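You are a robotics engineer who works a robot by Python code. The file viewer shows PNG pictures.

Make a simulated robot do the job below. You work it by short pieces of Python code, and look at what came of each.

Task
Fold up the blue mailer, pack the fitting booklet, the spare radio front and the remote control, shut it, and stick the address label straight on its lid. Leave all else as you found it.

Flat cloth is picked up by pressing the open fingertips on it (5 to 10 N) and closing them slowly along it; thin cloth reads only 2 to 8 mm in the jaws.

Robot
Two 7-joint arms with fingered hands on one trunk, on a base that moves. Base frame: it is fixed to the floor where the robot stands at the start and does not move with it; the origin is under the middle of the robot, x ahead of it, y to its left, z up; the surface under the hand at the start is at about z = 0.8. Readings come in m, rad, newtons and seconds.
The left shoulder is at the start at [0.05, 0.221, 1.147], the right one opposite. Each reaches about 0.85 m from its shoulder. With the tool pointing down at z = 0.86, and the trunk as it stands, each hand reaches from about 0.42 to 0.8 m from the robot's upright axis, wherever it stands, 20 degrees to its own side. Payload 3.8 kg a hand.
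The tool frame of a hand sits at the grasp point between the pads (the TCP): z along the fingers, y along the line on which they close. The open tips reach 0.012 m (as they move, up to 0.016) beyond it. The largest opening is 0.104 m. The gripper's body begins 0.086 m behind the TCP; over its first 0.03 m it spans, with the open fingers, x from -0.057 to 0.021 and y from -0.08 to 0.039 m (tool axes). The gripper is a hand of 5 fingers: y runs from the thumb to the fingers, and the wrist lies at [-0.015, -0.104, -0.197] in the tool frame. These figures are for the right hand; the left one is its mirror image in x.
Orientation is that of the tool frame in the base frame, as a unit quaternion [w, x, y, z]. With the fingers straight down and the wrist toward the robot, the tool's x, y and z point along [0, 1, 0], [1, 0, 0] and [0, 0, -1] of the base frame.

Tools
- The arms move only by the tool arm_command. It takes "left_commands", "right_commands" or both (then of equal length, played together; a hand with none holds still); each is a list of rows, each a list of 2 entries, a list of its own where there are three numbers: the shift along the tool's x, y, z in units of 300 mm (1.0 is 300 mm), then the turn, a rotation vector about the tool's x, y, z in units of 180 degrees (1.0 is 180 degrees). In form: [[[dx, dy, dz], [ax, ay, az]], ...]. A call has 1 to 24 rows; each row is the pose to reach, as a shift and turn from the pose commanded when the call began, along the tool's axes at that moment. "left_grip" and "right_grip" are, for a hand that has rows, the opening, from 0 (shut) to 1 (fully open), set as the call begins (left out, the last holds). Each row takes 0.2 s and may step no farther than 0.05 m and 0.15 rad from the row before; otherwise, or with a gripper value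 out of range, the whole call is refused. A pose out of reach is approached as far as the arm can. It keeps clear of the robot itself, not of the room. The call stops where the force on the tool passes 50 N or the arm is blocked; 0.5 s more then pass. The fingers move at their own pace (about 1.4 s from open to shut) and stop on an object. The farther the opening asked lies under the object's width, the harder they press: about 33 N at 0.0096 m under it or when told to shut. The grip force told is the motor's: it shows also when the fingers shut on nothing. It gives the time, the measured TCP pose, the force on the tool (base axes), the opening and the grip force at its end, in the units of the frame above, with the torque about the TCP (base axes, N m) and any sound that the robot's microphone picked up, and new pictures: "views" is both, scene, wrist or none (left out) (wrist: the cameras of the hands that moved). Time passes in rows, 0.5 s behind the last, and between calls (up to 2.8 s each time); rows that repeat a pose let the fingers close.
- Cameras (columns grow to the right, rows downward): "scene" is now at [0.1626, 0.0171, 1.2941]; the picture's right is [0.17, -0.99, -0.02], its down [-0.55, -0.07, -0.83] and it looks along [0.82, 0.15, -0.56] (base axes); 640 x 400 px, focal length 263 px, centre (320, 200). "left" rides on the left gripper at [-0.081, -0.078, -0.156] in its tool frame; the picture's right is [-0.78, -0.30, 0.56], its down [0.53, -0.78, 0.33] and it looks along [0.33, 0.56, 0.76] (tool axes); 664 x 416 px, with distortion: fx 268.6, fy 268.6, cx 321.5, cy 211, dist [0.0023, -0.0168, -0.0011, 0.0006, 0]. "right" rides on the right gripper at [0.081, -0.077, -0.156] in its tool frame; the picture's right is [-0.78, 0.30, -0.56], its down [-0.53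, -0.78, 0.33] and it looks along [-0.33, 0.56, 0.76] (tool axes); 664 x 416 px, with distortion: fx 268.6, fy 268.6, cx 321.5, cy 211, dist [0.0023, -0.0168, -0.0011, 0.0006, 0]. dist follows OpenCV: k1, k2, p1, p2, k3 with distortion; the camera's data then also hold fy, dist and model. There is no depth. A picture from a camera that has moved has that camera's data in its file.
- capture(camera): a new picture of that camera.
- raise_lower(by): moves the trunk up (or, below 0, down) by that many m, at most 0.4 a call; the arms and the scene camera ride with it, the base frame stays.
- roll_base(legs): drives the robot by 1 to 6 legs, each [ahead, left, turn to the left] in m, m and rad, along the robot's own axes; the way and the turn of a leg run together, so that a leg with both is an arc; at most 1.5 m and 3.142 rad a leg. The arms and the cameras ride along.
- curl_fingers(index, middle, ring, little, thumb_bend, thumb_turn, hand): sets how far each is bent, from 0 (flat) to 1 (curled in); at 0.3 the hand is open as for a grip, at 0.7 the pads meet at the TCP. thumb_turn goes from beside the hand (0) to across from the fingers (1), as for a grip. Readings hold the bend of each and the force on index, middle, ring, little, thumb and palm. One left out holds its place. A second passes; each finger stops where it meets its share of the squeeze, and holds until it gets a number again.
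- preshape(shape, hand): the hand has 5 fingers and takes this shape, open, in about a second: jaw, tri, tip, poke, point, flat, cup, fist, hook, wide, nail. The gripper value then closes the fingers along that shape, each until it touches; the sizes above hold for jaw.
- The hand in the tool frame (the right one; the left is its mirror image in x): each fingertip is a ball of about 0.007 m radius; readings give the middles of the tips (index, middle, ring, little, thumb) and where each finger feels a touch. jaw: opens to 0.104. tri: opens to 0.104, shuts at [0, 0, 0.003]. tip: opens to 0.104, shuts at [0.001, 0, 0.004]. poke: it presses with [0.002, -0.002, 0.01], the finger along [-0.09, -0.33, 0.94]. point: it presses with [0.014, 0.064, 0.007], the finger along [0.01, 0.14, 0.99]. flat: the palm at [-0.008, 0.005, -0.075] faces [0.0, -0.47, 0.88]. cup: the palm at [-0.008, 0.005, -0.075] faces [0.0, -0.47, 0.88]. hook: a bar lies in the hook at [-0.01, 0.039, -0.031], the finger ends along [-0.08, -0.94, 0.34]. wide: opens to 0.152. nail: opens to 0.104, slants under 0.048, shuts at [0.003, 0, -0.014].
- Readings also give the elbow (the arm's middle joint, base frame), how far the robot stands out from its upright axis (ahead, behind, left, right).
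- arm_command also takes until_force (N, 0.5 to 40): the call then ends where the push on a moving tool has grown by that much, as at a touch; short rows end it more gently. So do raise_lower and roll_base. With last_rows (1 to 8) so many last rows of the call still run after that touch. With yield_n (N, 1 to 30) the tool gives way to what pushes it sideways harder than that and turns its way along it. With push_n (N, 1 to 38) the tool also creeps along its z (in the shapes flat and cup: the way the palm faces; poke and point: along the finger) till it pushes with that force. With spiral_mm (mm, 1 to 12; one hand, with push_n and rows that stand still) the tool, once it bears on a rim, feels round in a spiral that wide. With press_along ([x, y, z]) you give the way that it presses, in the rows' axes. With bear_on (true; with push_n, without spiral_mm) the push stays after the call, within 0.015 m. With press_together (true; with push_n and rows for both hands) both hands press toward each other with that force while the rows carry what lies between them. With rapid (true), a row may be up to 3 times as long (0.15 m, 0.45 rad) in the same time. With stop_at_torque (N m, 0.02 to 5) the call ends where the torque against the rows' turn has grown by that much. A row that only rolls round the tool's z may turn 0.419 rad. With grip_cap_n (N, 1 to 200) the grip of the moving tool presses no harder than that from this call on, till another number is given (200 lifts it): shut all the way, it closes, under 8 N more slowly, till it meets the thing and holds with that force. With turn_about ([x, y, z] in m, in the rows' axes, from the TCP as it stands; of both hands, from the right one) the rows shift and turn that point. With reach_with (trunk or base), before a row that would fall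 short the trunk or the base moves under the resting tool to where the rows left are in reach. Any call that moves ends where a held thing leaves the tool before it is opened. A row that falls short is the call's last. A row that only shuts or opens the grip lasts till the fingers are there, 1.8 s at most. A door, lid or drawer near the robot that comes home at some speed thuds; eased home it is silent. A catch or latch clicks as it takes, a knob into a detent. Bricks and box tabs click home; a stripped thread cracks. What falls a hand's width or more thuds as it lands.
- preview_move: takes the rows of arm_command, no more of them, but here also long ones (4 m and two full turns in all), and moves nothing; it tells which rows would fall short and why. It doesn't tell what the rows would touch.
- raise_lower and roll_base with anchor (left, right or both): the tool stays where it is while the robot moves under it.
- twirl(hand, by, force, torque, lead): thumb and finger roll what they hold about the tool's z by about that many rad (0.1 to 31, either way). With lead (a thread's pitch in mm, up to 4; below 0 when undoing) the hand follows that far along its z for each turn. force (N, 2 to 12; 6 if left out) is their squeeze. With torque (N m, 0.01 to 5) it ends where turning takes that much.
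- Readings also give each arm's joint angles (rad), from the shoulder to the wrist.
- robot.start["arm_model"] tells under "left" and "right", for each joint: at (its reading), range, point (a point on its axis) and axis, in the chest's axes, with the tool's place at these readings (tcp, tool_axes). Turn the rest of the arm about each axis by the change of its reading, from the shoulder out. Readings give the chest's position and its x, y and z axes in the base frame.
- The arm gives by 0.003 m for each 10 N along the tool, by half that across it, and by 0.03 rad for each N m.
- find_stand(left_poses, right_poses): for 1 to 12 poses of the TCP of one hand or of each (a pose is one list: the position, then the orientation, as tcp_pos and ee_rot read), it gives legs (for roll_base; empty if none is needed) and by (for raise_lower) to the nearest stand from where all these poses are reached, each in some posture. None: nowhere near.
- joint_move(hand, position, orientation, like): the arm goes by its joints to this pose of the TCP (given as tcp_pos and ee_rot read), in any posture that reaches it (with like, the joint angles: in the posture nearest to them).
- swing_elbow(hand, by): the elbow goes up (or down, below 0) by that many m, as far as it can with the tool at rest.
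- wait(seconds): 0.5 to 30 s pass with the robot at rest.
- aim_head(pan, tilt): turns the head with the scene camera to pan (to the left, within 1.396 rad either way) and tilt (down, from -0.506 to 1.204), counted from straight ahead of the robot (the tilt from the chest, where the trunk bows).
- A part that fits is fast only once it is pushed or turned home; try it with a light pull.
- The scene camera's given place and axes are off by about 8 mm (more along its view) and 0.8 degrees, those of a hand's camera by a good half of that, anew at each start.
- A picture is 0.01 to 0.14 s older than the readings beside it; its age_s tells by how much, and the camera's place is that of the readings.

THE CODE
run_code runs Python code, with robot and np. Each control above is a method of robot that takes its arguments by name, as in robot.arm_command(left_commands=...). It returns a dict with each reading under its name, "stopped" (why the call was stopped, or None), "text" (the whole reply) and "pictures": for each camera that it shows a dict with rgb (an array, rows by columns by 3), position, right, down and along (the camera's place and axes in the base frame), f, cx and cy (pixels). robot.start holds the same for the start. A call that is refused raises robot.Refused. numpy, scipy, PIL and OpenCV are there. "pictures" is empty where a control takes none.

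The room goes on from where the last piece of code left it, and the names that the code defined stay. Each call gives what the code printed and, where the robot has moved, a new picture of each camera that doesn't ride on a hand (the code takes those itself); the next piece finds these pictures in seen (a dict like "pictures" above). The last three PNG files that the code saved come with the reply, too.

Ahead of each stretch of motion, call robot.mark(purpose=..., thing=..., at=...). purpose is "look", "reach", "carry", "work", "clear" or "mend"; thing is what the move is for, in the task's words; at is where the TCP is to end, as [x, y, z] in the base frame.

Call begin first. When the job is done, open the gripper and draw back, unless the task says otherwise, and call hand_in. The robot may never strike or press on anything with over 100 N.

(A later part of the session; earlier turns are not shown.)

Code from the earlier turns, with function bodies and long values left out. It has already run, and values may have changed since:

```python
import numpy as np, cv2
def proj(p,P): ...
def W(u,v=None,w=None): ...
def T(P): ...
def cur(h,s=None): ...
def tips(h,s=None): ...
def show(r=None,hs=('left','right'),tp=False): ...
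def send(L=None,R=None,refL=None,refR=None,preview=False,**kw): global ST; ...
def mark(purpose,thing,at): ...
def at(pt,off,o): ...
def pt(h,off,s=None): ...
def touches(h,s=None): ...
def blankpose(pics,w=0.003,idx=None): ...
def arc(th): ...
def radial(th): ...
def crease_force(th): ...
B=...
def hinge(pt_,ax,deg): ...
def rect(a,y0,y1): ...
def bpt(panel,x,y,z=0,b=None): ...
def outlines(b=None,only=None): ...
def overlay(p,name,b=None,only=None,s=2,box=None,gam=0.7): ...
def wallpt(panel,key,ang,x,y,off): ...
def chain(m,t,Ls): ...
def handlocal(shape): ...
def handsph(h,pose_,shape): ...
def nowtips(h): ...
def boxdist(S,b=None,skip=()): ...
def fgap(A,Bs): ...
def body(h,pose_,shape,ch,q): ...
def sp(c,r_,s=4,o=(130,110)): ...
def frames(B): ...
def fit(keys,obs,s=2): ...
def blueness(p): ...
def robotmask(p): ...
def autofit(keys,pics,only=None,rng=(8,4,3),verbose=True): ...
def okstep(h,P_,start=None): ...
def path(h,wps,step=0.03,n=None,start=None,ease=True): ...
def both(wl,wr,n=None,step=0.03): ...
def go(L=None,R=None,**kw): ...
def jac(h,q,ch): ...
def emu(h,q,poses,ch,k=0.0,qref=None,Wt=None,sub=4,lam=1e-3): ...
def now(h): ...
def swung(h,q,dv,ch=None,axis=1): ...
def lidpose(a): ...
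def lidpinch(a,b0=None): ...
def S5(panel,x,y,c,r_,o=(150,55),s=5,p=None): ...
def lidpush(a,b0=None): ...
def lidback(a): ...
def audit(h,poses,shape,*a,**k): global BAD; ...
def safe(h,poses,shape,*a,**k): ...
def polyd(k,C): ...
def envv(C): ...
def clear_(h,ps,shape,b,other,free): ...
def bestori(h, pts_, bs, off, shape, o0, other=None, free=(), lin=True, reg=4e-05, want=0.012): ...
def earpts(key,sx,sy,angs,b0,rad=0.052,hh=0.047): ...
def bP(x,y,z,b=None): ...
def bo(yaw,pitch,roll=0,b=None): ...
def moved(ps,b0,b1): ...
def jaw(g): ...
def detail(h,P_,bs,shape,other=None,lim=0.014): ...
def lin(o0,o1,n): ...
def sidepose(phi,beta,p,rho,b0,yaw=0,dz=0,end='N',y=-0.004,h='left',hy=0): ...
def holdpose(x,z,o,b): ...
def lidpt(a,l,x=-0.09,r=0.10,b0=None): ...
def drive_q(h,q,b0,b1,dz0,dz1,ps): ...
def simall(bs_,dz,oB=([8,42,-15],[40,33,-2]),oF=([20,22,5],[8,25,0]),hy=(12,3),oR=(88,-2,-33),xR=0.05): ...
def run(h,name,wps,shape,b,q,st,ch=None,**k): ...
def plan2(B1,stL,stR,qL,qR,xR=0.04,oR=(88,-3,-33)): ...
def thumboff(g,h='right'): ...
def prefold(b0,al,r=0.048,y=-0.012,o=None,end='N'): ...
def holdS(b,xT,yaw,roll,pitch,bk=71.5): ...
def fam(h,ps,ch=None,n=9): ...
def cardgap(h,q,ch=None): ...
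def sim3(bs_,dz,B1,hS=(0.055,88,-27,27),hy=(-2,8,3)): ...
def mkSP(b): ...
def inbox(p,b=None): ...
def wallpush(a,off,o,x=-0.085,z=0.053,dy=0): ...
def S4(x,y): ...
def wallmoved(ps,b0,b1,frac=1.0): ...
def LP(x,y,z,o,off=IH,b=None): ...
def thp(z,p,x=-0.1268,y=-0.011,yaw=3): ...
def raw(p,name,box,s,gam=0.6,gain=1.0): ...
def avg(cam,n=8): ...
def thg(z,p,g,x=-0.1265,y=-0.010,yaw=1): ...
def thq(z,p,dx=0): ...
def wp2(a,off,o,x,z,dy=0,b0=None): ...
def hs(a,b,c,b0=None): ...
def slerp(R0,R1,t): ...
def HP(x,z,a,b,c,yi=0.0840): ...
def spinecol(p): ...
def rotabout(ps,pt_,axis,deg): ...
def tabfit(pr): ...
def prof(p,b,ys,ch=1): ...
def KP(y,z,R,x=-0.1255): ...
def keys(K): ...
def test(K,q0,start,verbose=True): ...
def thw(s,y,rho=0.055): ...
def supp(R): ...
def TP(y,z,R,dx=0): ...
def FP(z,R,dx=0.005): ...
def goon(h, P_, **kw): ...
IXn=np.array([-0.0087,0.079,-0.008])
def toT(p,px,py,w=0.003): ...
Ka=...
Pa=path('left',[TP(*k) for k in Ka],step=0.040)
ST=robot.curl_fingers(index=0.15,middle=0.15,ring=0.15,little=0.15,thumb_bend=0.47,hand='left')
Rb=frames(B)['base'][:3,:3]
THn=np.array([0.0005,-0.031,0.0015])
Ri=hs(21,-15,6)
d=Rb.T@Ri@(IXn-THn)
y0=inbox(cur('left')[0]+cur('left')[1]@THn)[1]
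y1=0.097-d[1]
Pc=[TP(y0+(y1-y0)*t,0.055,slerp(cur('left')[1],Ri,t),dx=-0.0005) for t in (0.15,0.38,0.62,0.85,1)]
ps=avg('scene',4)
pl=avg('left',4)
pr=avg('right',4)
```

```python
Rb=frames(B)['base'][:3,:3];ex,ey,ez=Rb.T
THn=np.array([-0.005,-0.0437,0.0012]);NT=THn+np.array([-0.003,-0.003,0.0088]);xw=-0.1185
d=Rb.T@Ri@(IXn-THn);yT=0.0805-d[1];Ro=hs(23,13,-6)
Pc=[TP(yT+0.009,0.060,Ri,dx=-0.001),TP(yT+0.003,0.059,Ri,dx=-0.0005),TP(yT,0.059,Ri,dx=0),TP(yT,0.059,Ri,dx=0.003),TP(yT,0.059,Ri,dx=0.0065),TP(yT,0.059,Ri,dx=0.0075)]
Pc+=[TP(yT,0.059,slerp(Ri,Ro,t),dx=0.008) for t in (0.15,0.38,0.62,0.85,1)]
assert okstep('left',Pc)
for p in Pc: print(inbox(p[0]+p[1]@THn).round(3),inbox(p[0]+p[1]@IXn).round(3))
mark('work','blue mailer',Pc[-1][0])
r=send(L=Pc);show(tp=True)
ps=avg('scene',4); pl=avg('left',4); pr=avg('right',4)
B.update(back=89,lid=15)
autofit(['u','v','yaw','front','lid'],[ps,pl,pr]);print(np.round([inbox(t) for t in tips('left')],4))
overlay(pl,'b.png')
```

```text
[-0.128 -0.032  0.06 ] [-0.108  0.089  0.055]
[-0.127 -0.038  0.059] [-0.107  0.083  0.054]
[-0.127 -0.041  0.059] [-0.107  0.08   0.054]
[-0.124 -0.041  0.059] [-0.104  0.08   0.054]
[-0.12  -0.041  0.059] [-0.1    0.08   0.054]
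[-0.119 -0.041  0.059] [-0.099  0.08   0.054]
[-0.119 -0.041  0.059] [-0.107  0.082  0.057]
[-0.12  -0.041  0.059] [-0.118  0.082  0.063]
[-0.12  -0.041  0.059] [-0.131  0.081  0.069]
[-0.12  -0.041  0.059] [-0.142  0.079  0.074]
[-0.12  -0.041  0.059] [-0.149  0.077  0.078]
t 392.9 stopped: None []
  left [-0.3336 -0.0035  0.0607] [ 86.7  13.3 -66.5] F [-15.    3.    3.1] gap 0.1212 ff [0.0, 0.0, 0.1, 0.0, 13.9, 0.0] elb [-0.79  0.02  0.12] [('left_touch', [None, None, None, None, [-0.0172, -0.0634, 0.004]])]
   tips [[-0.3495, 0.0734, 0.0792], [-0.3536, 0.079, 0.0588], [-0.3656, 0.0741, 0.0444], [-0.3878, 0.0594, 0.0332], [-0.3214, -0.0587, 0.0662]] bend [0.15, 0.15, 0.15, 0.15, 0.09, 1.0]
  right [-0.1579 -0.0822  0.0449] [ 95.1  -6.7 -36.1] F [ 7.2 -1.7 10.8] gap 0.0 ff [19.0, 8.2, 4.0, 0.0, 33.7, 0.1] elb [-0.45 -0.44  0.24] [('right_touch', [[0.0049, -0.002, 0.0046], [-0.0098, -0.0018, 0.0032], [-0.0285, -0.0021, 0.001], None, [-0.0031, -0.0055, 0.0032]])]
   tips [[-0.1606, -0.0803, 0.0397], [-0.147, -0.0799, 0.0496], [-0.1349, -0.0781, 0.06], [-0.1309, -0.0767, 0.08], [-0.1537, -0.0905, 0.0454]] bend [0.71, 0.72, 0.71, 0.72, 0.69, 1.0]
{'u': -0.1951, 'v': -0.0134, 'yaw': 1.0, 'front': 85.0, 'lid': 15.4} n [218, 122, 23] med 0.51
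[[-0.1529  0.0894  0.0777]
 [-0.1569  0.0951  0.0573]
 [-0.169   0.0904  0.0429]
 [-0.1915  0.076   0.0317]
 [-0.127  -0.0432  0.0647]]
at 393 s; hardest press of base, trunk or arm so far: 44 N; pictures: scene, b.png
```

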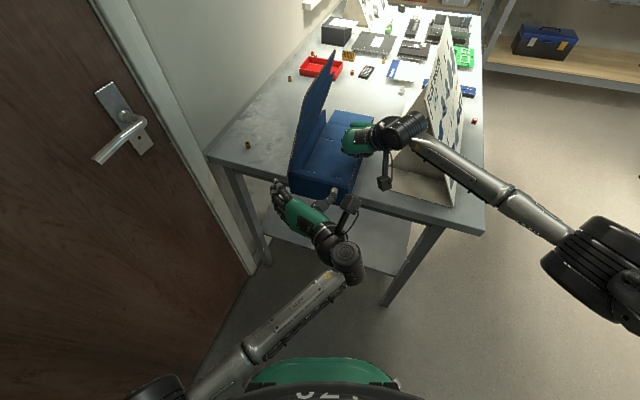

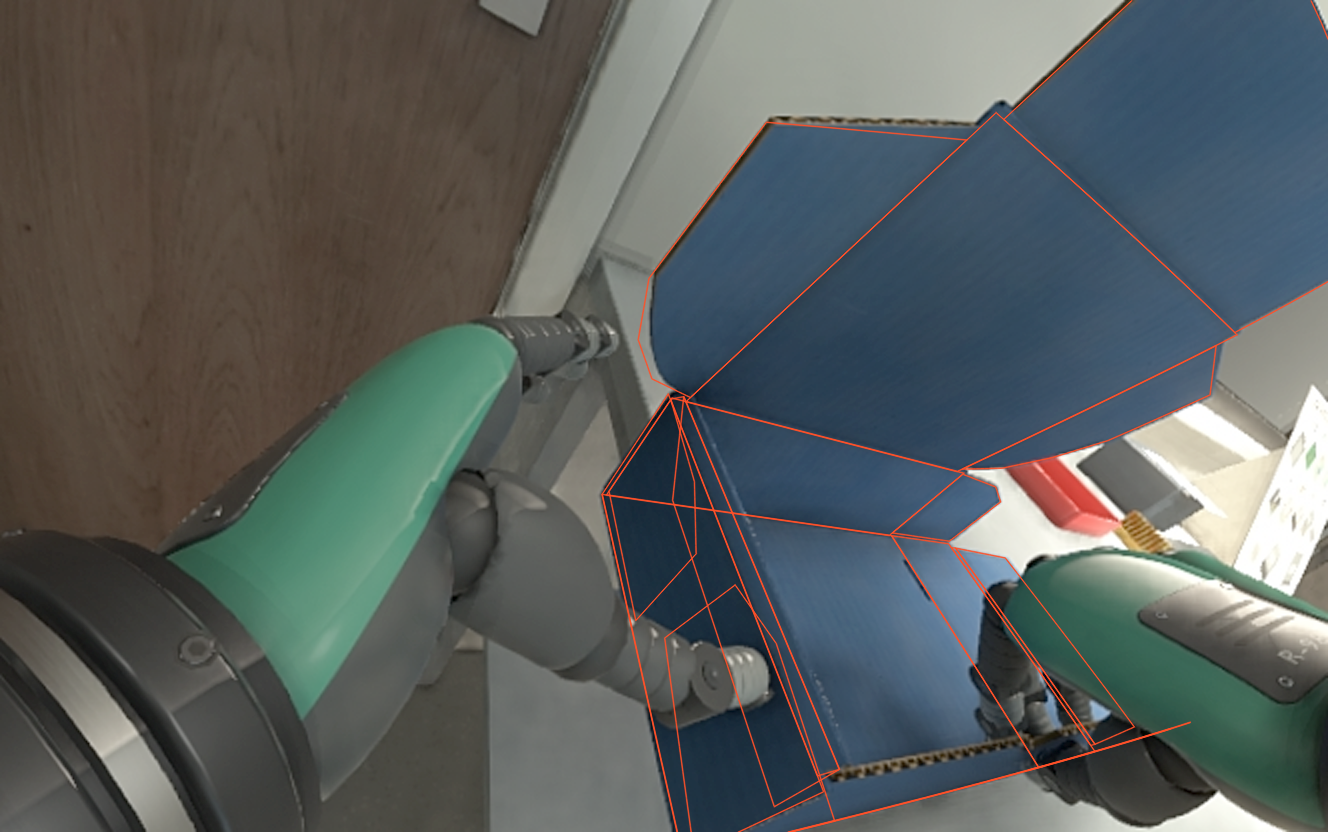

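```python
print(ST['left_fingertips'][4])
mark('work','blue mailer',cur('left')[0])
ST=robot.curl_fingers(index=0.74,middle=0.74,ring=0.74,little=0.72,hand='left')
show(tp=True);print(ST['left_fingertips'])
ps=avg('scene',4); pl=avg('left',4); pr=avg('right',4)
B.update(front=90,v=-0.012)
autofit(['u','v','yaw','front','lid'],[ps,pl,pr]);print(np.round([inbox(t) for t in tips('left')],4))
overlay(pl,'b.png');overlay(pr,'c.png')
```

```text
[-0.0112, -0.0557, -0.0009]
t 394.3 stopped: None []
  left [-0.3328 -0.0038  0.0617] [ 86.8  13.1 -66.6] F [-13.7   0.7   2.5] gap 0.0566 ff [0.0, 0.0, 0.0, 0.0, 13.3, 0.0] elb [-0.79  0.02  0.12] [('left_mean force', [-11.28, 8.71, 3.25]), ('left_touch', [None, None, None, None, [-0.0172, -0.0622, 0.0054]])]
   tips [[-0.3281, 0.011, 0.0681], [-0.3377, 0.0136, 0.0514], [-0.3457, 0.0106, 0.0367], [-0.3615, 0.0167, 0.0239], [-0.3207, -0.0591, 0.0673]] bend [0.63, 0.63, 0.65, 0.57, 0.38, 1.0]
  right [-0.1576 -0.0823  0.0448] [ 94.9  -6.5 -36.2] F [ 7.6 -2.3 10.1] gap 0.0 ff [18.9, 8.3, 3.9, 0.0, 33.6, 0.0] elb [-0.46 -0.43  0.24] [('right_mean force', [6.21, -5.78, 9.88]), ('right_touch', [[0.005, -0.002, 0.0036], [-0.0102, -0.0024, 0.0035], [-0.0279, -0.0025, 0.0015], None, [-0.0032, -0.0051, 0.0035]])]
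   tips [[-0.1603, -0.0803, 0.0396], [-0.1467, -0.0799, 0.0495], [-0.1345, -0.0782, 0.0599], [-0.1306, -0.0768, 0.0799], [-0.1534, -0.0906, 0.0453]] bend [0.71, 0.71, 0.71, 0.72, 0.69, 1.0]
[[-0.0074, 0.0145, 0.0044], [0.0118, 0.017, 0.0027], [0.0284, 0.0139, 0.0006], [0.0465, 0.0212, -0.0077], [-0.0112, -0.0557, -0.0009]]
{'u': -0.1944, 'v': -0.0115, 'yaw': 1.1, 'front': 91.0, 'lid': 15.7} n [189, 95, 64] med 0.81
[[-0.1333  0.025   0.0666]
 [-0.1428  0.0278  0.0499]
 [-0.1508  0.0249  0.0352]
 [-0.1665  0.0313  0.0224]
 [-0.1271 -0.0452  0.0658]]
at 394 s; hardest press of base, trunk or arm so far: 44 N; pictures: scene, b.png, c.png
```

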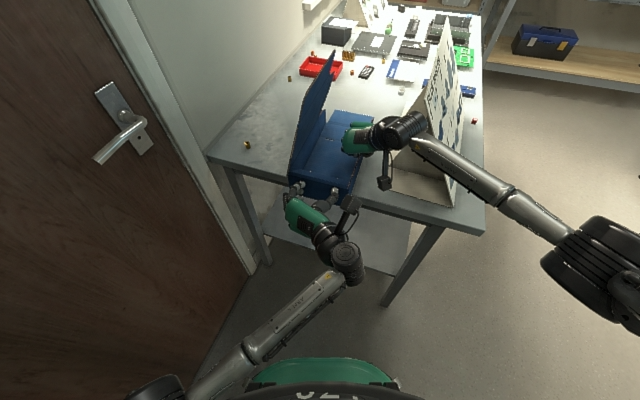

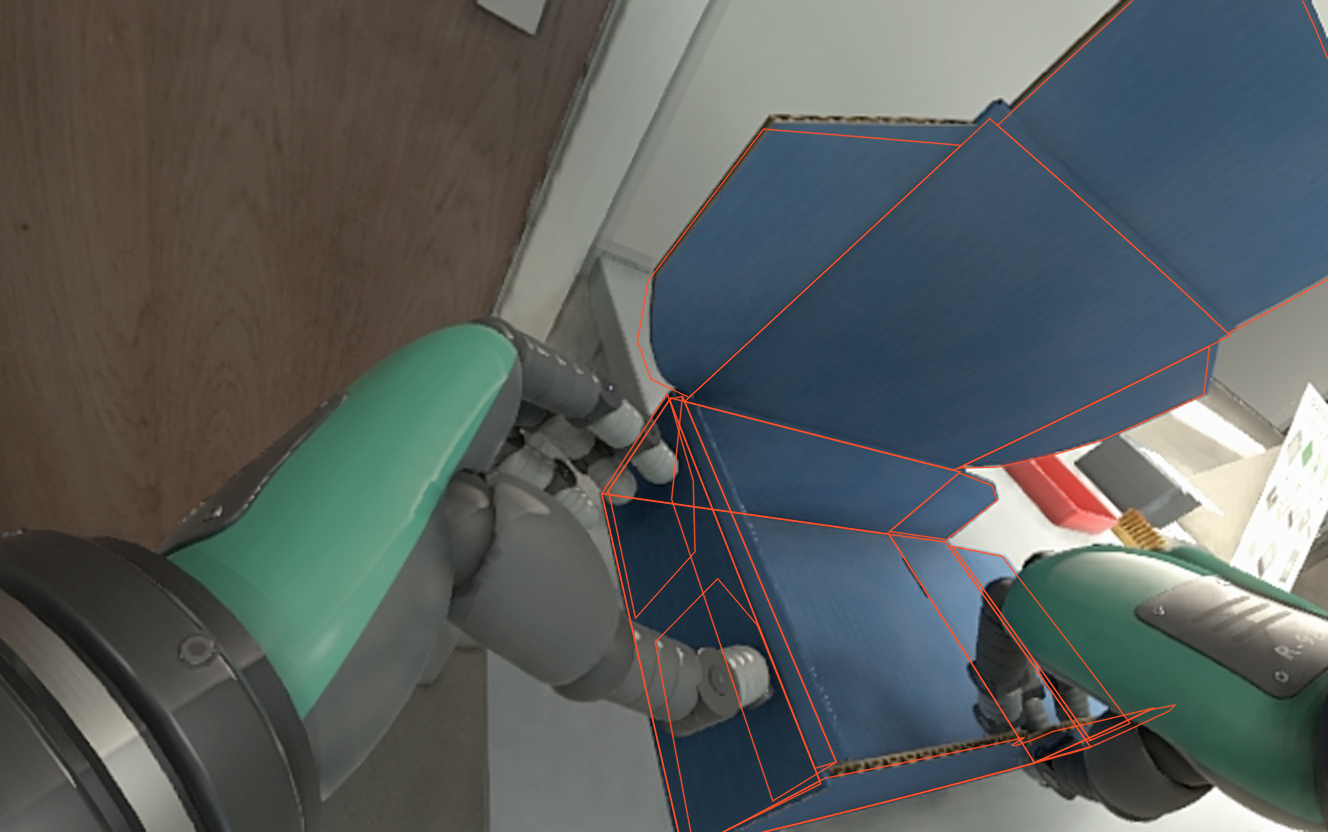

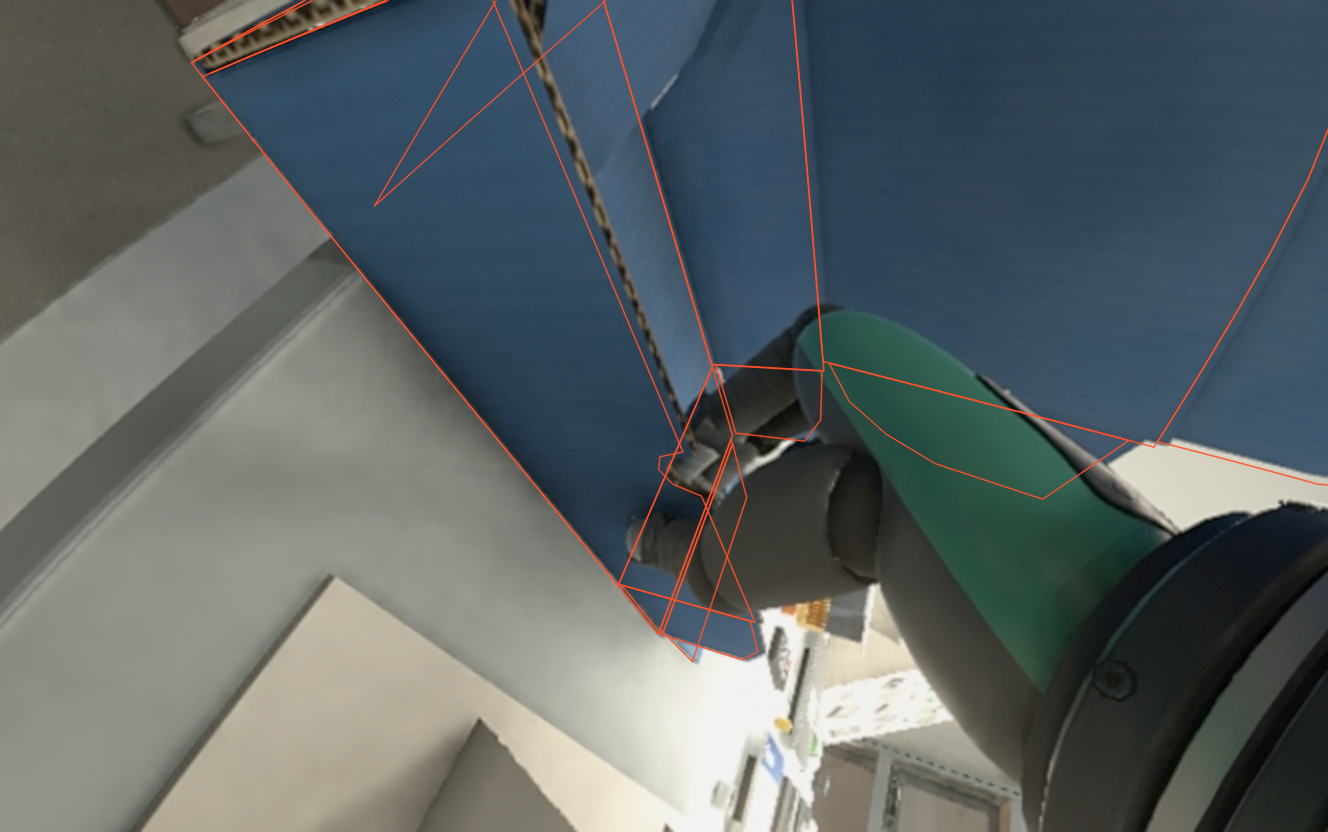

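```python
B.update(front=93,s1N=50,s2N=88)
Rb=frames(B)['base'][:3,:3];ex,ey,ez=Rb.T
cmdL=Pc[-1];THn=np.array([-0.0112,-0.0557,-0.0009]);NT=THn+np.array([-0.006,-0.0065,0.0063])
t0=inbox(cmdL[0]+cmdL[1]@THn);xw=t0[0]+supp(cmdL[1]);print(t0,xw,inbox(cur('left')[0]+cur('left')[1]@THn))
Kr=[(-0.043,0.058,hs(20,21,-42),-0.001),(-0.042,0.056,hs(26,13,-75),-0.001),(-0.042,0.056,hs(41,3,-86),0.0),(-0.042,0.056,hs(52,0,-87),0.0)]
P5=path('left',[TP(*k) for k in Kr],start=cmdL,step=0.038)
JB=np.array([[0.006,0.003,0.003],[-0.0115,0.003,0.003],[-0.027,0.004,-0.001],[-0.043,0.008,-0.012],[0.0112,-0.0557,-0.0009]])
Bs=dict(B,u=B['u']+0.004)
S,q=audit('left',P5,JB,bs=Bs,lim=0.012,other=now('right'),skip=('thumbtip',));print(len(P5))
for p in P5[::2]+P5[-1:]: print(inbox(p[0]+p[1]@THn).round(4),[inbox(p[0]+p[1]@(t*[-1,1,1])).round(3) for t in JB[:3]])
P6=path('left',[TP(-0.042,0.048,hs(66,0,-88)),TP(-0.042,0.03,hs(73,0,-88)),TP(-0.042,0.018,hs(76,0,-88))],start=P5[-1],step=0.022)
S,q=audit('left',P6,JB,bs=Bs,lim=0.012,other=now('right'),skip=('thumbtip','s2N'),q0=q);print(len(P6))
for p in P6: print(inbox(p[0]+p[1]@THn).round(4),[inbox(p[0]+p[1]@(t*[-1,1,1])).round(3) for t in JB[:3]])
```

```text
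[-0.12171994 -0.04282155  0.06434177] -0.1125996052932938 [-0.12711426 -0.0451983   0.06581029]
left err 0.000 {'eBN': (0.011, 'f0tip', 0), 'sN': (0.006, 'f0tip', 1), 's1N': (0.006, 'f0tip', 1), 's2N': (0.01, 'f0tip', 2), 'wN': (0.005, 'mcp', 11), 'other': (0.027, 'f0', 'palm', 15)} min|j6| 0.81 limit j7 0.33 q [ 0.61  0.45 -1.09  1.78 -0.46 -0.83  1.25]
16
[-0.1221 -0.0434  0.064 ] [array([-0.129,  0.015,  0.068]), array([-0.137,  0.017,  0.052]), array([-0.147,  0.018,  0.04 ])]
[-0.1225 -0.0443  0.0619] [array([-0.128,  0.012,  0.08 ]), array([-0.136,  0.017,  0.065]), array([-0.146,  0.022,  0.054])]
[-0.1224 -0.0433  0.0585] [array([-0.125,  0.007,  0.089]), array([-0.133,  0.016,  0.077]), array([-0.144,  0.024,  0.067])]
[-0.1249 -0.0433  0.0575] [array([-0.118,  0.   ,  0.097]), array([-0.126,  0.012,  0.087]), array([-0.137,  0.023,  0.08 ])]
[-0.123  -0.0434  0.0576] [array([-0.107, -0.009,  0.103]), array([-0.114,  0.006,  0.096]), array([-0.124,  0.018,  0.093])]
[-0.1211 -0.0423  0.0561] [array([-0.096, -0.018,  0.104]), array([-0.101, -0.002,  0.1  ]), array([-0.109,  0.012,  0.1  ])]
[-0.1204 -0.0432  0.056 ] [array([-0.084, -0.027,  0.1  ]), array([-0.087, -0.01 ,  0.098]), array([-0.092,  0.005,  0.1  ])]
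[-0.1199 -0.0423  0.0564] [array([-0.074, -0.033,  0.093]), array([-0.075, -0.015,  0.092]), array([-0.078,  0.   ,  0.095])]
[-0.1198 -0.042   0.056 ] [array([-0.071, -0.034,  0.089]), array([-0.072, -0.016,  0.088]), array([-0.074, -0.001,  0.092])]
left err 0.000 {'sN': (0.004, 'thenar', 6), 's1N': (0.004, 'thenar', 6), 'wN': (0.011, 'palm', 0), 'other': (0.004, 'mcp', 'palm', 6)} min|j6| 0.85 limit j4 0.73 q [ 0.81  0.35 -1.14  1.55  0.13 -0.97  0.93]
7
[-0.1198 -0.0421  0.057 ] [array([-0.07 , -0.034,  0.088]), array([-0.071, -0.017,  0.087]), array([-0.073, -0.001,  0.091])]
[-0.1198 -0.0422  0.056 ] [array([-0.068, -0.034,  0.083]), array([-0.069, -0.017,  0.083]), array([-0.071, -0.001,  0.087])]
[-0.1198 -0.0422  0.0526] [array([-0.066, -0.035,  0.077]), array([-0.067, -0.017,  0.076]), array([-0.068, -0.002,  0.08 ])]
[-0.1198 -0.042   0.0481] [array([-0.065, -0.035,  0.068]), array([-0.065, -0.017,  0.068]), array([-0.067, -0.002,  0.072])]
[-0.1198 -0.042   0.04  ] [array([-0.064, -0.035,  0.057]), array([-0.064, -0.017,  0.056]), array([-0.065, -0.002,  0.06 ])]
[-0.1198 -0.042   0.0277] [array([-0.063, -0.035,  0.04 ]), array([-0.063, -0.017,  0.04 ]), array([-0.064, -0.002,  0.044])]
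[-0.1198 -0.042   0.018 ] [array([-0.062, -0.035,  0.028]), array([-0.063, -0.017,  0.028]), array([-0.063, -0.002,  0.032])]
at 394 s; hardest press of base, trunk or arm so far: 44 N; pictures: none, as the robot has not moved
```

```python
Kr=[(-0.044,0.058,hs(20,21,-42),-0.001),(-0.044,0.056,hs(26,17,-75),-0.001),(-0.043,0.056,hs(41,8,-86),0.0),(-0.042,0.056,hs(52,0,-87),0.0)]
P5=path('left',[TP(*k) for k in Kr],start=cmdL,step=0.038)
S,q=audit('left',P5,JB,bs=Bs,lim=0.012,other=now('right'),skip=('thumbtip',));assert not BAD
pR,RR=cur('right')
mark('work','blue mailer',P5[-1][0])
r=send(L=P5,refL=cmdL,R=[(pR-0.0015*ey-0.001*ez,RR),(pR-0.003*ey-0.002*ez,RR)]);show(tp=True);print(ST['left_fingertips'])
ps=avg('scene',4); pl=avg('left',4); pr=avg('right',4)
autofit(['u','v','yaw','front','lid'],[ps,pr]);print(np.round([inbox(t) for t in tips('left')],4))
overlay(pl,'b.png');overlay(pr,'c.png')
```

```text
left err 0.000 {'eBN': (0.011, 'f0tip', 0), 'sN': (0.006, 'f0tip', 1), 's1N': (0.006, 'f0tip', 1), 's2N': (0.01, 'f0tip', 2), 'wN': (0.009, 'mcp', 11), 'other': (0.027, 'f0', 'palm', 15)} min|j6| 0.81 limit j7 0.33 q [ 0.58  0.44 -1.05  1.78 -0.47 -0.81  1.22]
t 398.0 stopped: None []
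  left [-0.2716 -0.0423  0.0919] [ 2.9 37.3 -1.6] F [-5.1 -0.   3. ] gap 0.0416 ff [0.0, 0.0, 0.0, 0.0, 5.4, 0.0] elb [-0.74  0.17  0.18] [('left_touch', [None, None, None, None, [-0.012, -0.0539, 0.0022]])]
   tips [[-0.2743, -0.0486, 0.0922], [-0.2743, -0.0328, 0.0935], [-0.2776, -0.0166, 0.0963], [-0.2775, -0.0006, 0.106], [-0.3179, -0.0577, 0.0577]] bend [0.74, 0.74, 0.74, 0.72, 0.38, 1.0]
  right [-0.1557 -0.0829  0.0447] [ 95.   -6.3 -36.3] F [ 7.5  0.7 13.9] gap 0.0 ff [20.1, 8.4, 3.7, 0.0, 32.3, 0.1] elb [-0.46 -0.44  0.24] [('right_touch', [[0.0049, -0.0015, 0.0038], [-0.0098, -0.0019, 0.0032], [-0.0277, -0.0029, 0.0008], None, [-0.0031, -0.005, 0.0026]])]
   tips [[-0.1584, -0.0809, 0.0395], [-0.1448, -0.0805, 0.0495], [-0.1327, -0.0788, 0.0598], [-0.1288, -0.0774, 0.0799], [-0.1514, -0.0912, 0.0452]] bend [0.71, 0.71, 0.71, 0.72, 0.7, 1.0]
[[-0.0061, -0.0023, -0.0019], [0.0096, -0.0006, -0.0028], [0.0259, -0.0006, -0.0069], [0.0416, 0.0063, -0.0144], [-0.012, -0.0583, -0.001]]
{'u': -0.1949, 'v': -0.0113, 'yaw': 1.3, 'front': 93.2, 'lid': 15.4} n [147, 67] med 0.5
[[-0.0802 -0.0354  0.0907]
 [-0.0798 -0.0197  0.092 ]
 [-0.0828 -0.0033  0.0948]
 [-0.0823  0.0127  0.1045]
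 [-0.124  -0.0436  0.0562]]
at 398 s; hardest press of base, trunk or arm so far: 44 N; pictures: scene, b.png, c.png
```

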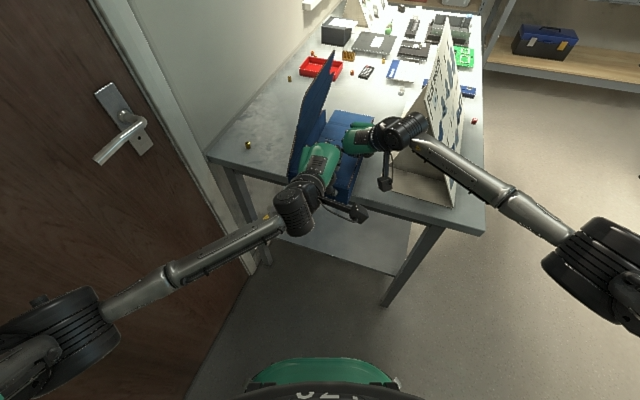

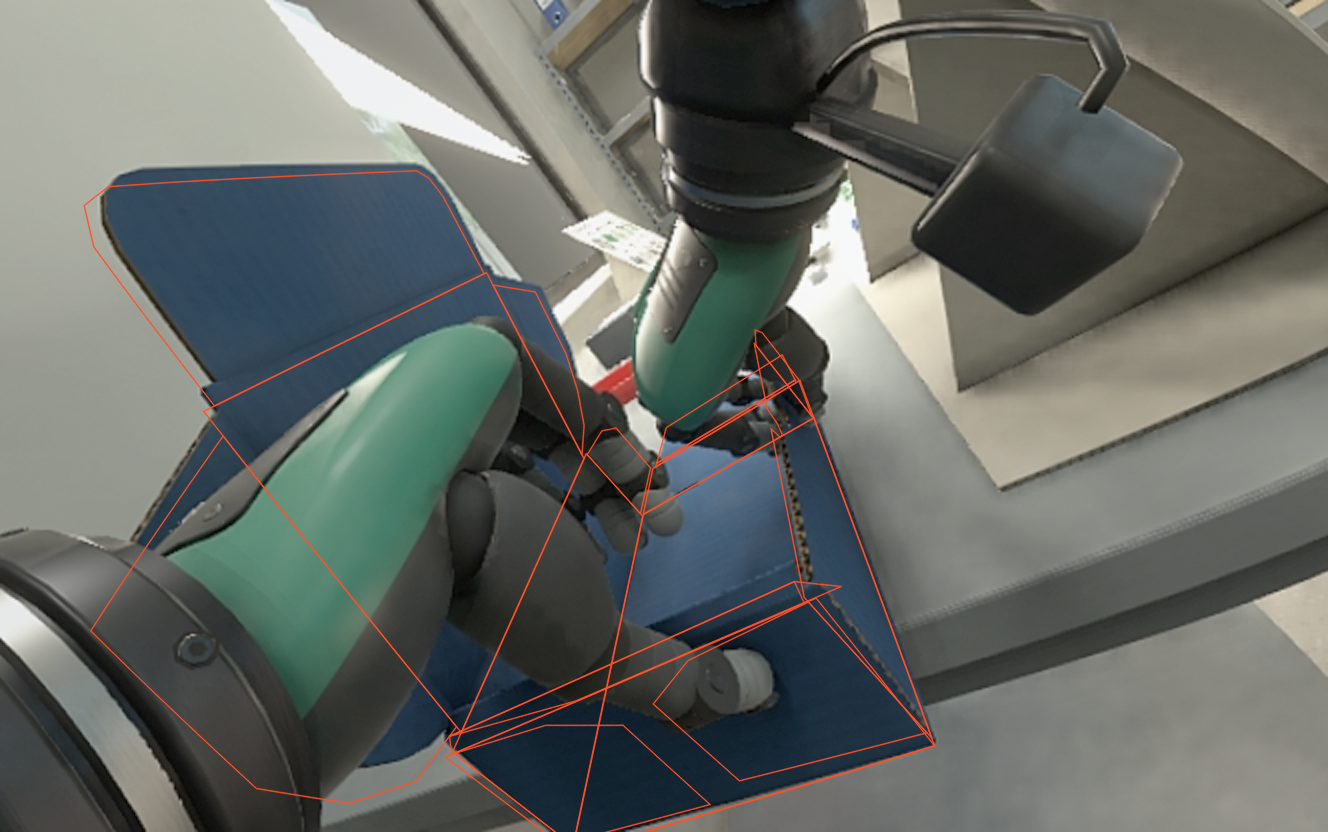

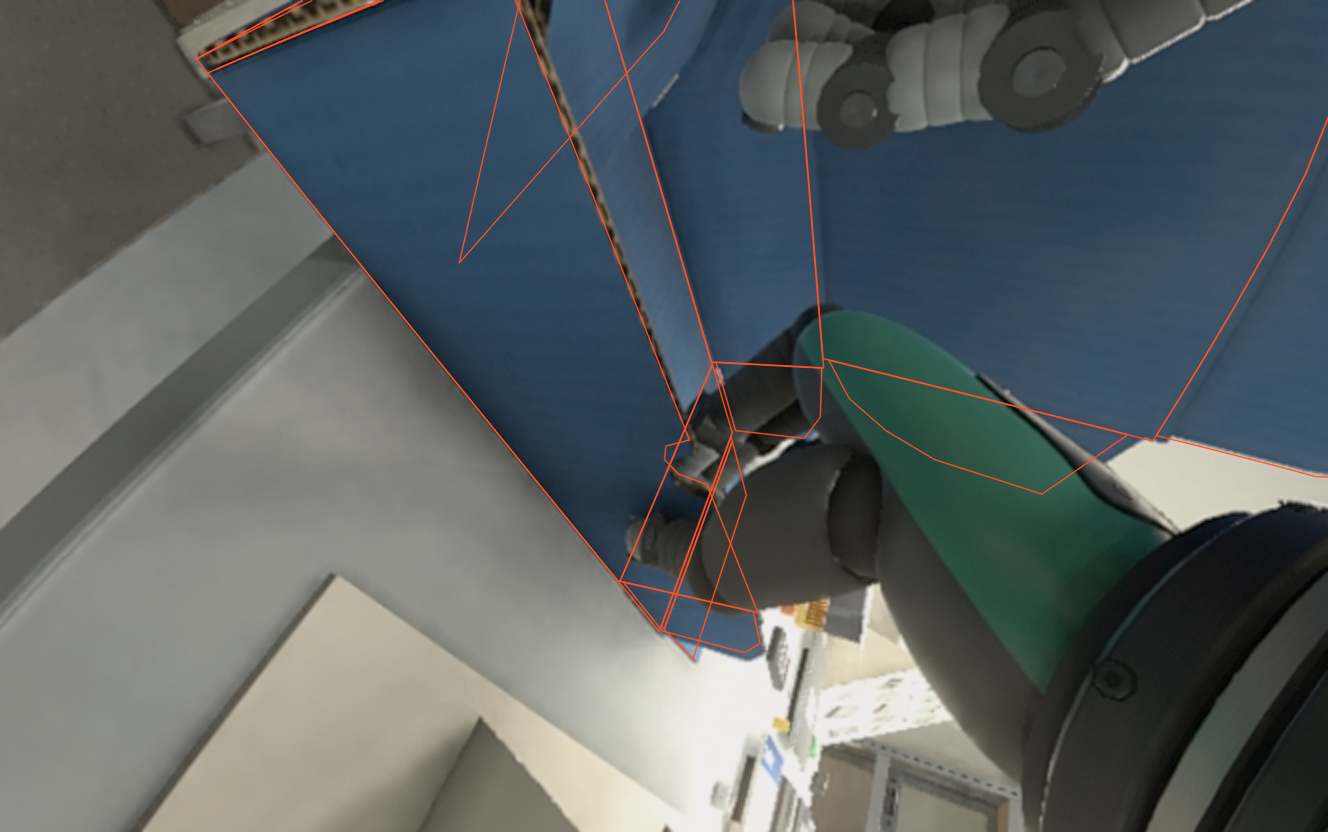

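```python
Rb=frames(B)['base'][:3,:3];ex,ey,ez=Rb.T
cmdL=P5[-1];THa=THn.copy();THb=np.array([0,-0.027,0.002])
t0=inbox(cmdL[0]+cmdL[1]@THa);print(t0)
P6=[]
for i,(a,z,t) in enumerate([(57,0.052,0),(62,0.046,0.05),(66,0.042,0.2),(69,0.040,0.4),(72,0.038,0.6),(75,0.036,0.8),(78,0.034,0.95),(80,0.032,1)]):
    P6.append(at(bP(t0[0],t0[1]+0.006*t,z),THa+(THb-THa)*t,hs(a,0,-87.5)))
print(okstep('left',P6,cmdL))
S,q=audit('left',P6,jaw(0.33),bs=Bs,lim=0.012,other=now('right'),skip=('thumbtip','s2N','thumb'))
for p in P6: print([inbox(p[0]+p[1]@(t*[-1,1,1])).round(3) for t in jaw(0.3)[[0,4]]])
```

```text
[-0.11948199 -0.04166073  0.056     ]
True
left err 0.000 {'sN': (0.011, 'thenar', 2), 's1N': (0.011, 'thenar', 2), 'other': (0.006, 'f0', 'mcp', 1)} min|j6| 0.86 limit j4 0.75 q [ 0.77  0.36 -1.1   1.65  0.17 -1.1   0.89]
[array([-0.051, -0.033,  0.091]), array([-0.091, -0.029,  0.066])]
[array([-0.049, -0.033,  0.078]), array([-0.092, -0.029,  0.057])]
[array([-0.051, -0.034,  0.068]), array([-0.095, -0.03 ,  0.05 ])]
[array([-0.056, -0.036,  0.061]), array([-0.1  , -0.032,  0.045])]
[array([-0.06 , -0.037,  0.054]), array([-0.105, -0.033,  0.041])]
[array([-0.065, -0.038,  0.048]), array([-0.111, -0.034,  0.037])]
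[array([-0.069, -0.039,  0.043]), array([-0.115, -0.035,  0.034])]
[array([-0.07 , -0.039,  0.039]), array([-0.116, -0.036,  0.032])]
at 398 s; hardest press of base, trunk or arm so far: 44 N; pictures: none, as the robot has not moved
```

```python
P6=[]
for i,(a,z,t) in enumerate([(57,0.051,0.05),(62,0.045,0.2),(66,0.041,0.38),(70,0.039,0.56),(74,0.036,0.74),(77,0.034,0.9),(80,0.032,1)]):
    P6.append(at(bP(t0[0],t0[1]+0.006*t,z),THa+(THb-THa)*t,hs(a,0,-87.5)))
assert okstep('left',P6,cmdL)
pR,RR=cur('right')
mark('work','blue mailer',P6[-1][0])
send(R=[(pR-0.002*ey,RR),(pR-0.0045*ey,RR)])
r=send(L=P6,refL=cmdL,left_grip=0.28,grip_cap_n=10);show(tp=True);print(ST['left_fingertips'])
ps=avg('scene',4); pl=avg('left',4); pr=avg('right',4)
autofit(['u','v','yaw','front','lid'],[ps,pr]);print(np.round([inbox(t) for t in tips('left')],4))
overlay(pl,'b.png');overlay(pr,'c.png')
```

```text
t 400.6 stopped: None []
  left [-0.2885 -0.0484  0.0393] [ 3.9  9.7 -0.4] F [-4.8 -0.1 -0.7] gap 0.0304 ff [0.1, 0.3, 0.0, 0.0, 5.0, 0.0] elb [-0.69  0.16  0.2 ] [('left_touch', [None, None, None, None, [-0.0002, -0.0242, 0.0046]])]
   tips [[-0.2665, -0.0527, 0.0391], [-0.2682, -0.0355, 0.0391], [-0.2673, -0.0197, 0.0427], [-0.2702, -0.0045, 0.0543], [-0.3159, -0.05, 0.0308]] bend [0.6, 0.6, 0.58, 0.6, 0.55, 1.0]
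  right [-0.1564 -0.0869  0.0439] [ 94.9  -6.5 -36.2] F [ 6.2 -0.2 13.1] gap 0.0 ff [21.8, 7.6, 2.5, 0.0, 30.9, 0.0] elb [-0.46 -0.44  0.24] [('right_touch', [[0.0058, -0.0009, 0.0037], [-0.0099, -0.0031, 0.0033], [-0.028, -0.0043, 0.0009], None, [-0.0029, -0.0053, 0.0029]])]
   tips [[-0.1583, -0.0845, 0.0376], [-0.1459, -0.0849, 0.0492], [-0.1338, -0.0839, 0.0607], [-0.1294, -0.0815, 0.079], [-0.1531, -0.0964, 0.0434]] bend [0.71, 0.72, 0.71, 0.72, 0.7, 1.0]
[[-0.0058, 0.0213, 0.0039], [0.0115, 0.0208, 0.0037], [0.0271, 0.0234, 0.0003], [0.0424, 0.0235, -0.0115], [0.0003, -0.0285, 0.0038]]
{'u': -0.1917, 'v': -0.0134, 'yaw': -1.2, 'front': 90.7, 'lid': 16.2} n [100, 63] med 0.49
[[-0.074  -0.0408  0.0376]
 [-0.076  -0.0236  0.0376]
 [-0.0754 -0.0078  0.0412]
 [-0.0787  0.0073  0.0528]
 [-0.1234 -0.0391  0.0293]]
at 401 s; hardest press of base, trunk or arm so far: 44 N; pictures: scene, b.png, c.png
```

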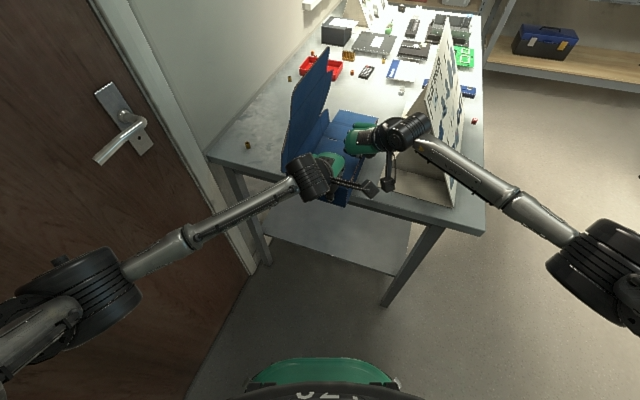

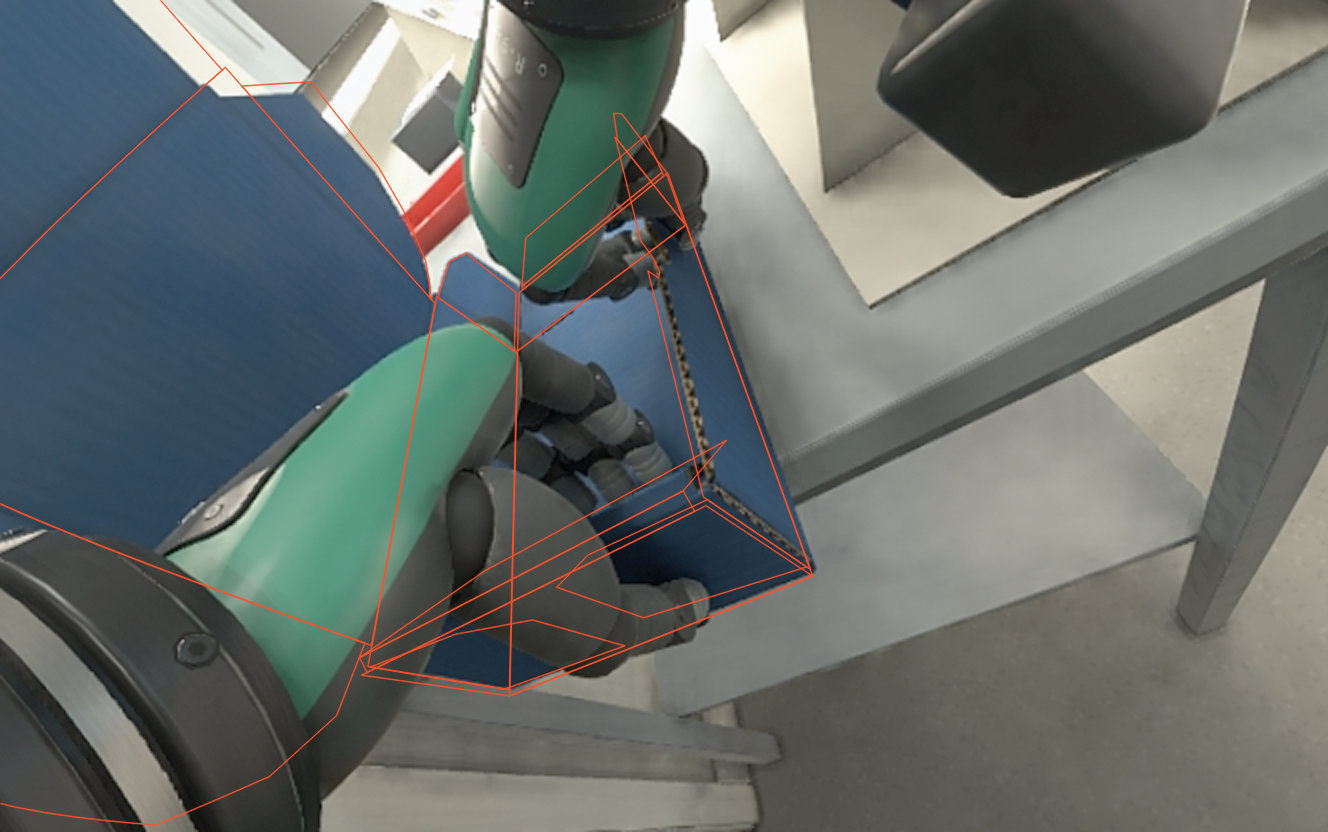

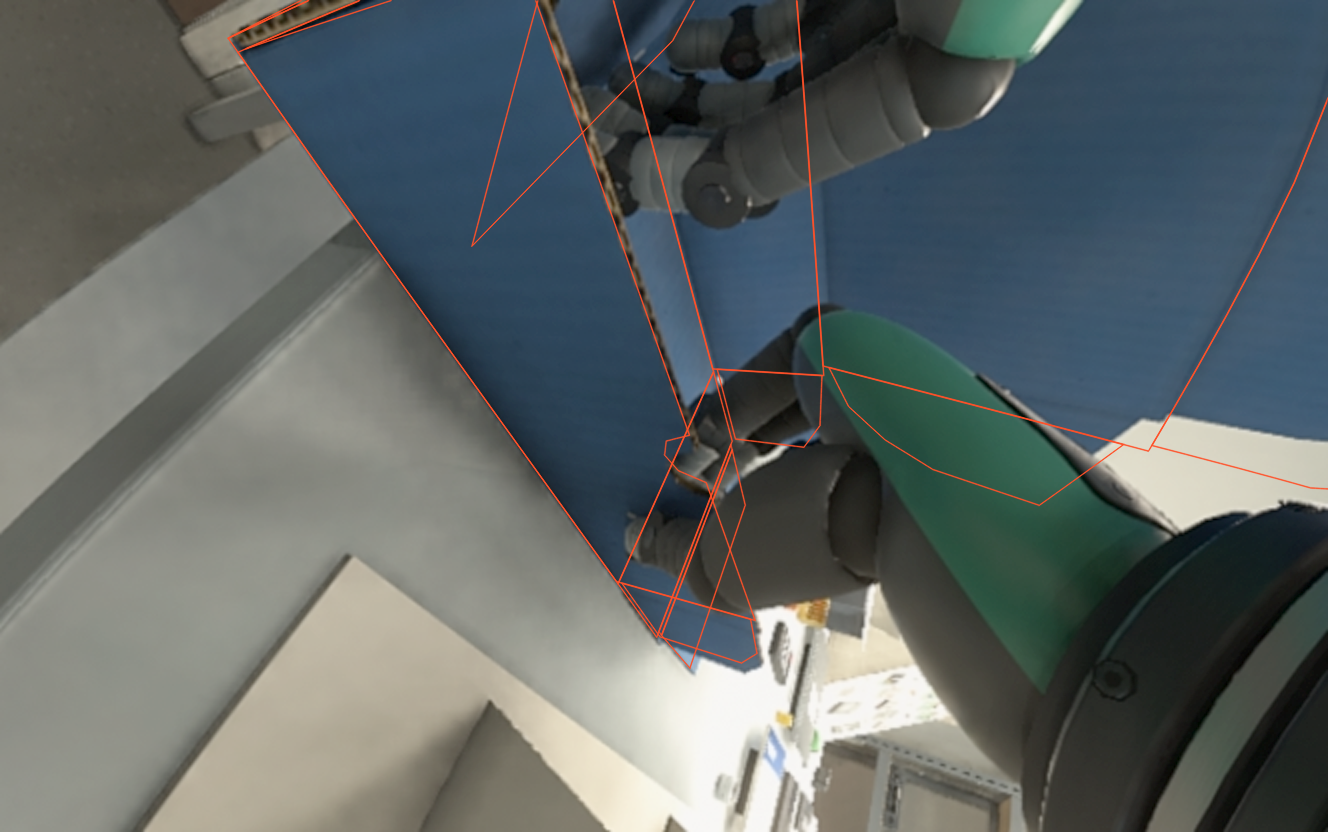

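```python
B.update(back=85,lid=15.4)
autofit(['u','v','yaw','front','lid'],[ps,pr]);print(B['back']+B['lid'])
overlay(pr,'c.png');overlay(ps,'a.png',s=5,box=(230,30,430,230))
```

```text
{'u': -0.1915, 'v': -0.0136, 'yaw': -1.2, 'front': 90.8, 'lid': 14.3} n [112, 64] med 0.48
99.34936219132047
at 401 s; hardest press of base, trunk or arm so far: 44 N; pictures: c.png, a.png
```

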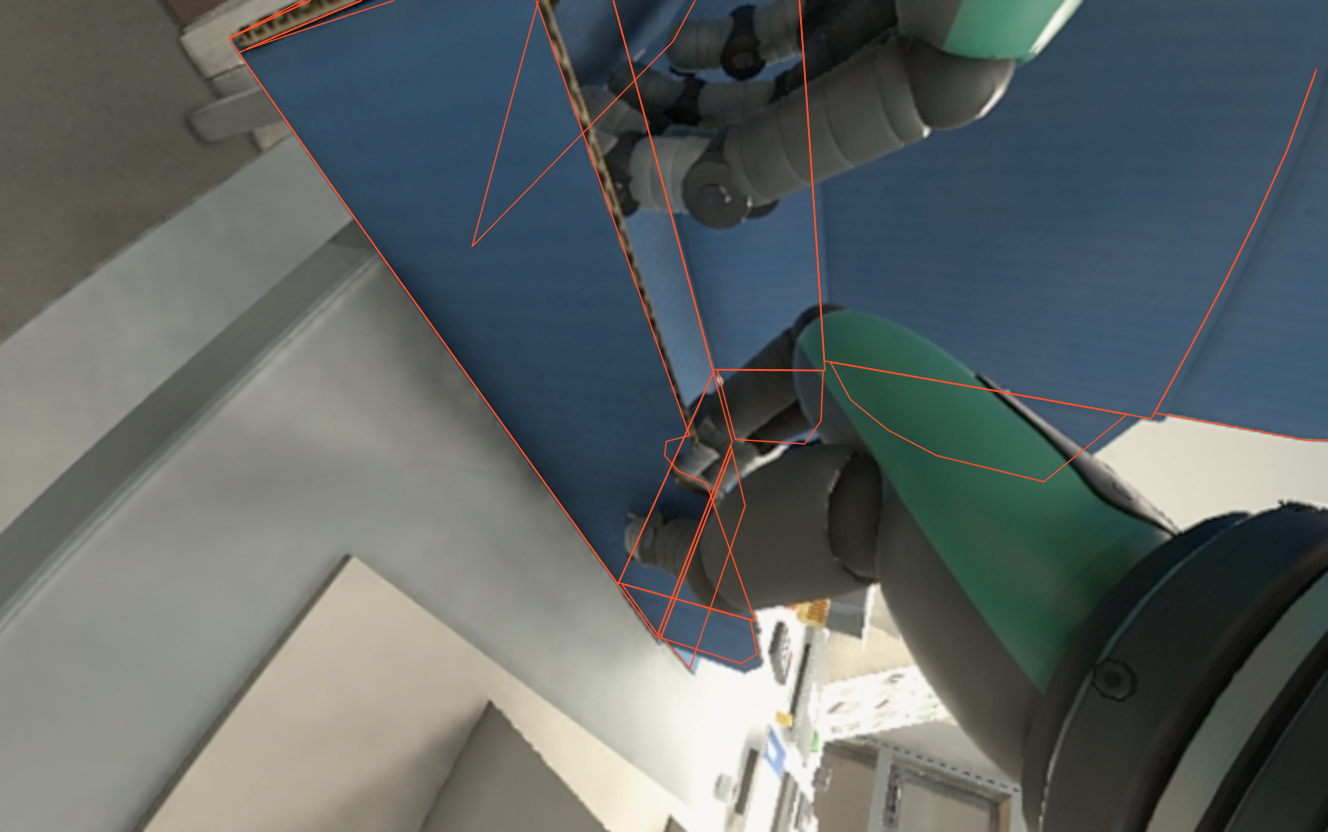

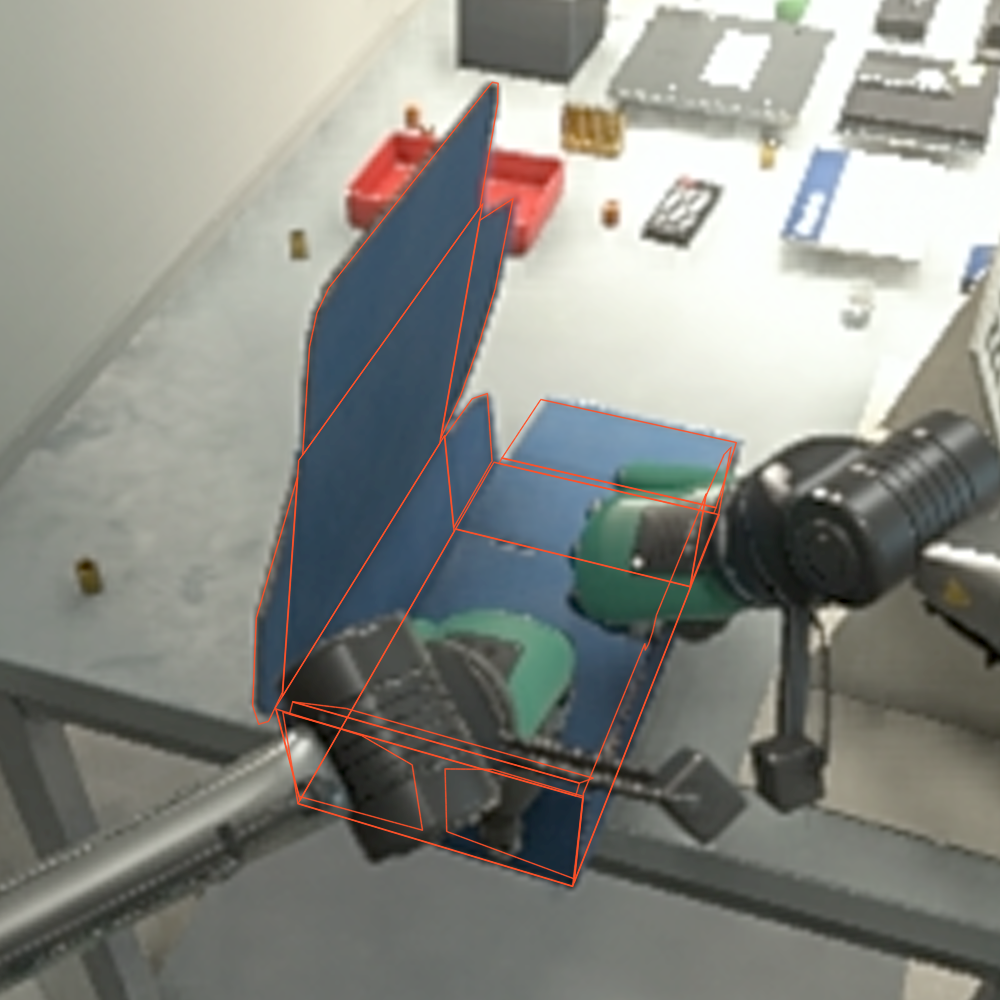

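```python
pl=avg('left',24)
a=np.array([-0.115,-0.069,0.072]);c=proj(pl,W(bP(*a)))[0].astype(int);bx=(c[0]-28,c[1]-32,c[0]+32,c[1]+13);print(bx)
raw(pl,'a.png',bx,20,0.5)
for nm,d in (('X',(0.001,0,0)),('Y',(0,0.001,0)),('Z',(0,0,0.001))):
    print(nm,((proj(pl,W(bP(*(a+d))))-proj(pl,W(bP(*a))))*20).round(1))
print(inbox(T(pl['position'])))
```

```text
(np.int64(312), np.int64(219), np.int64(372), np.int64(264))
X [[ -6.8 -32.3]]
Y [[-31.2  15.8]]
Z [[-21.1 -13.8]]
[-0.18835503 -0.12547194  0.18040406]
at 401 s; hardest press of base, trunk or arm so far: 44 N; pictures: a.png
```

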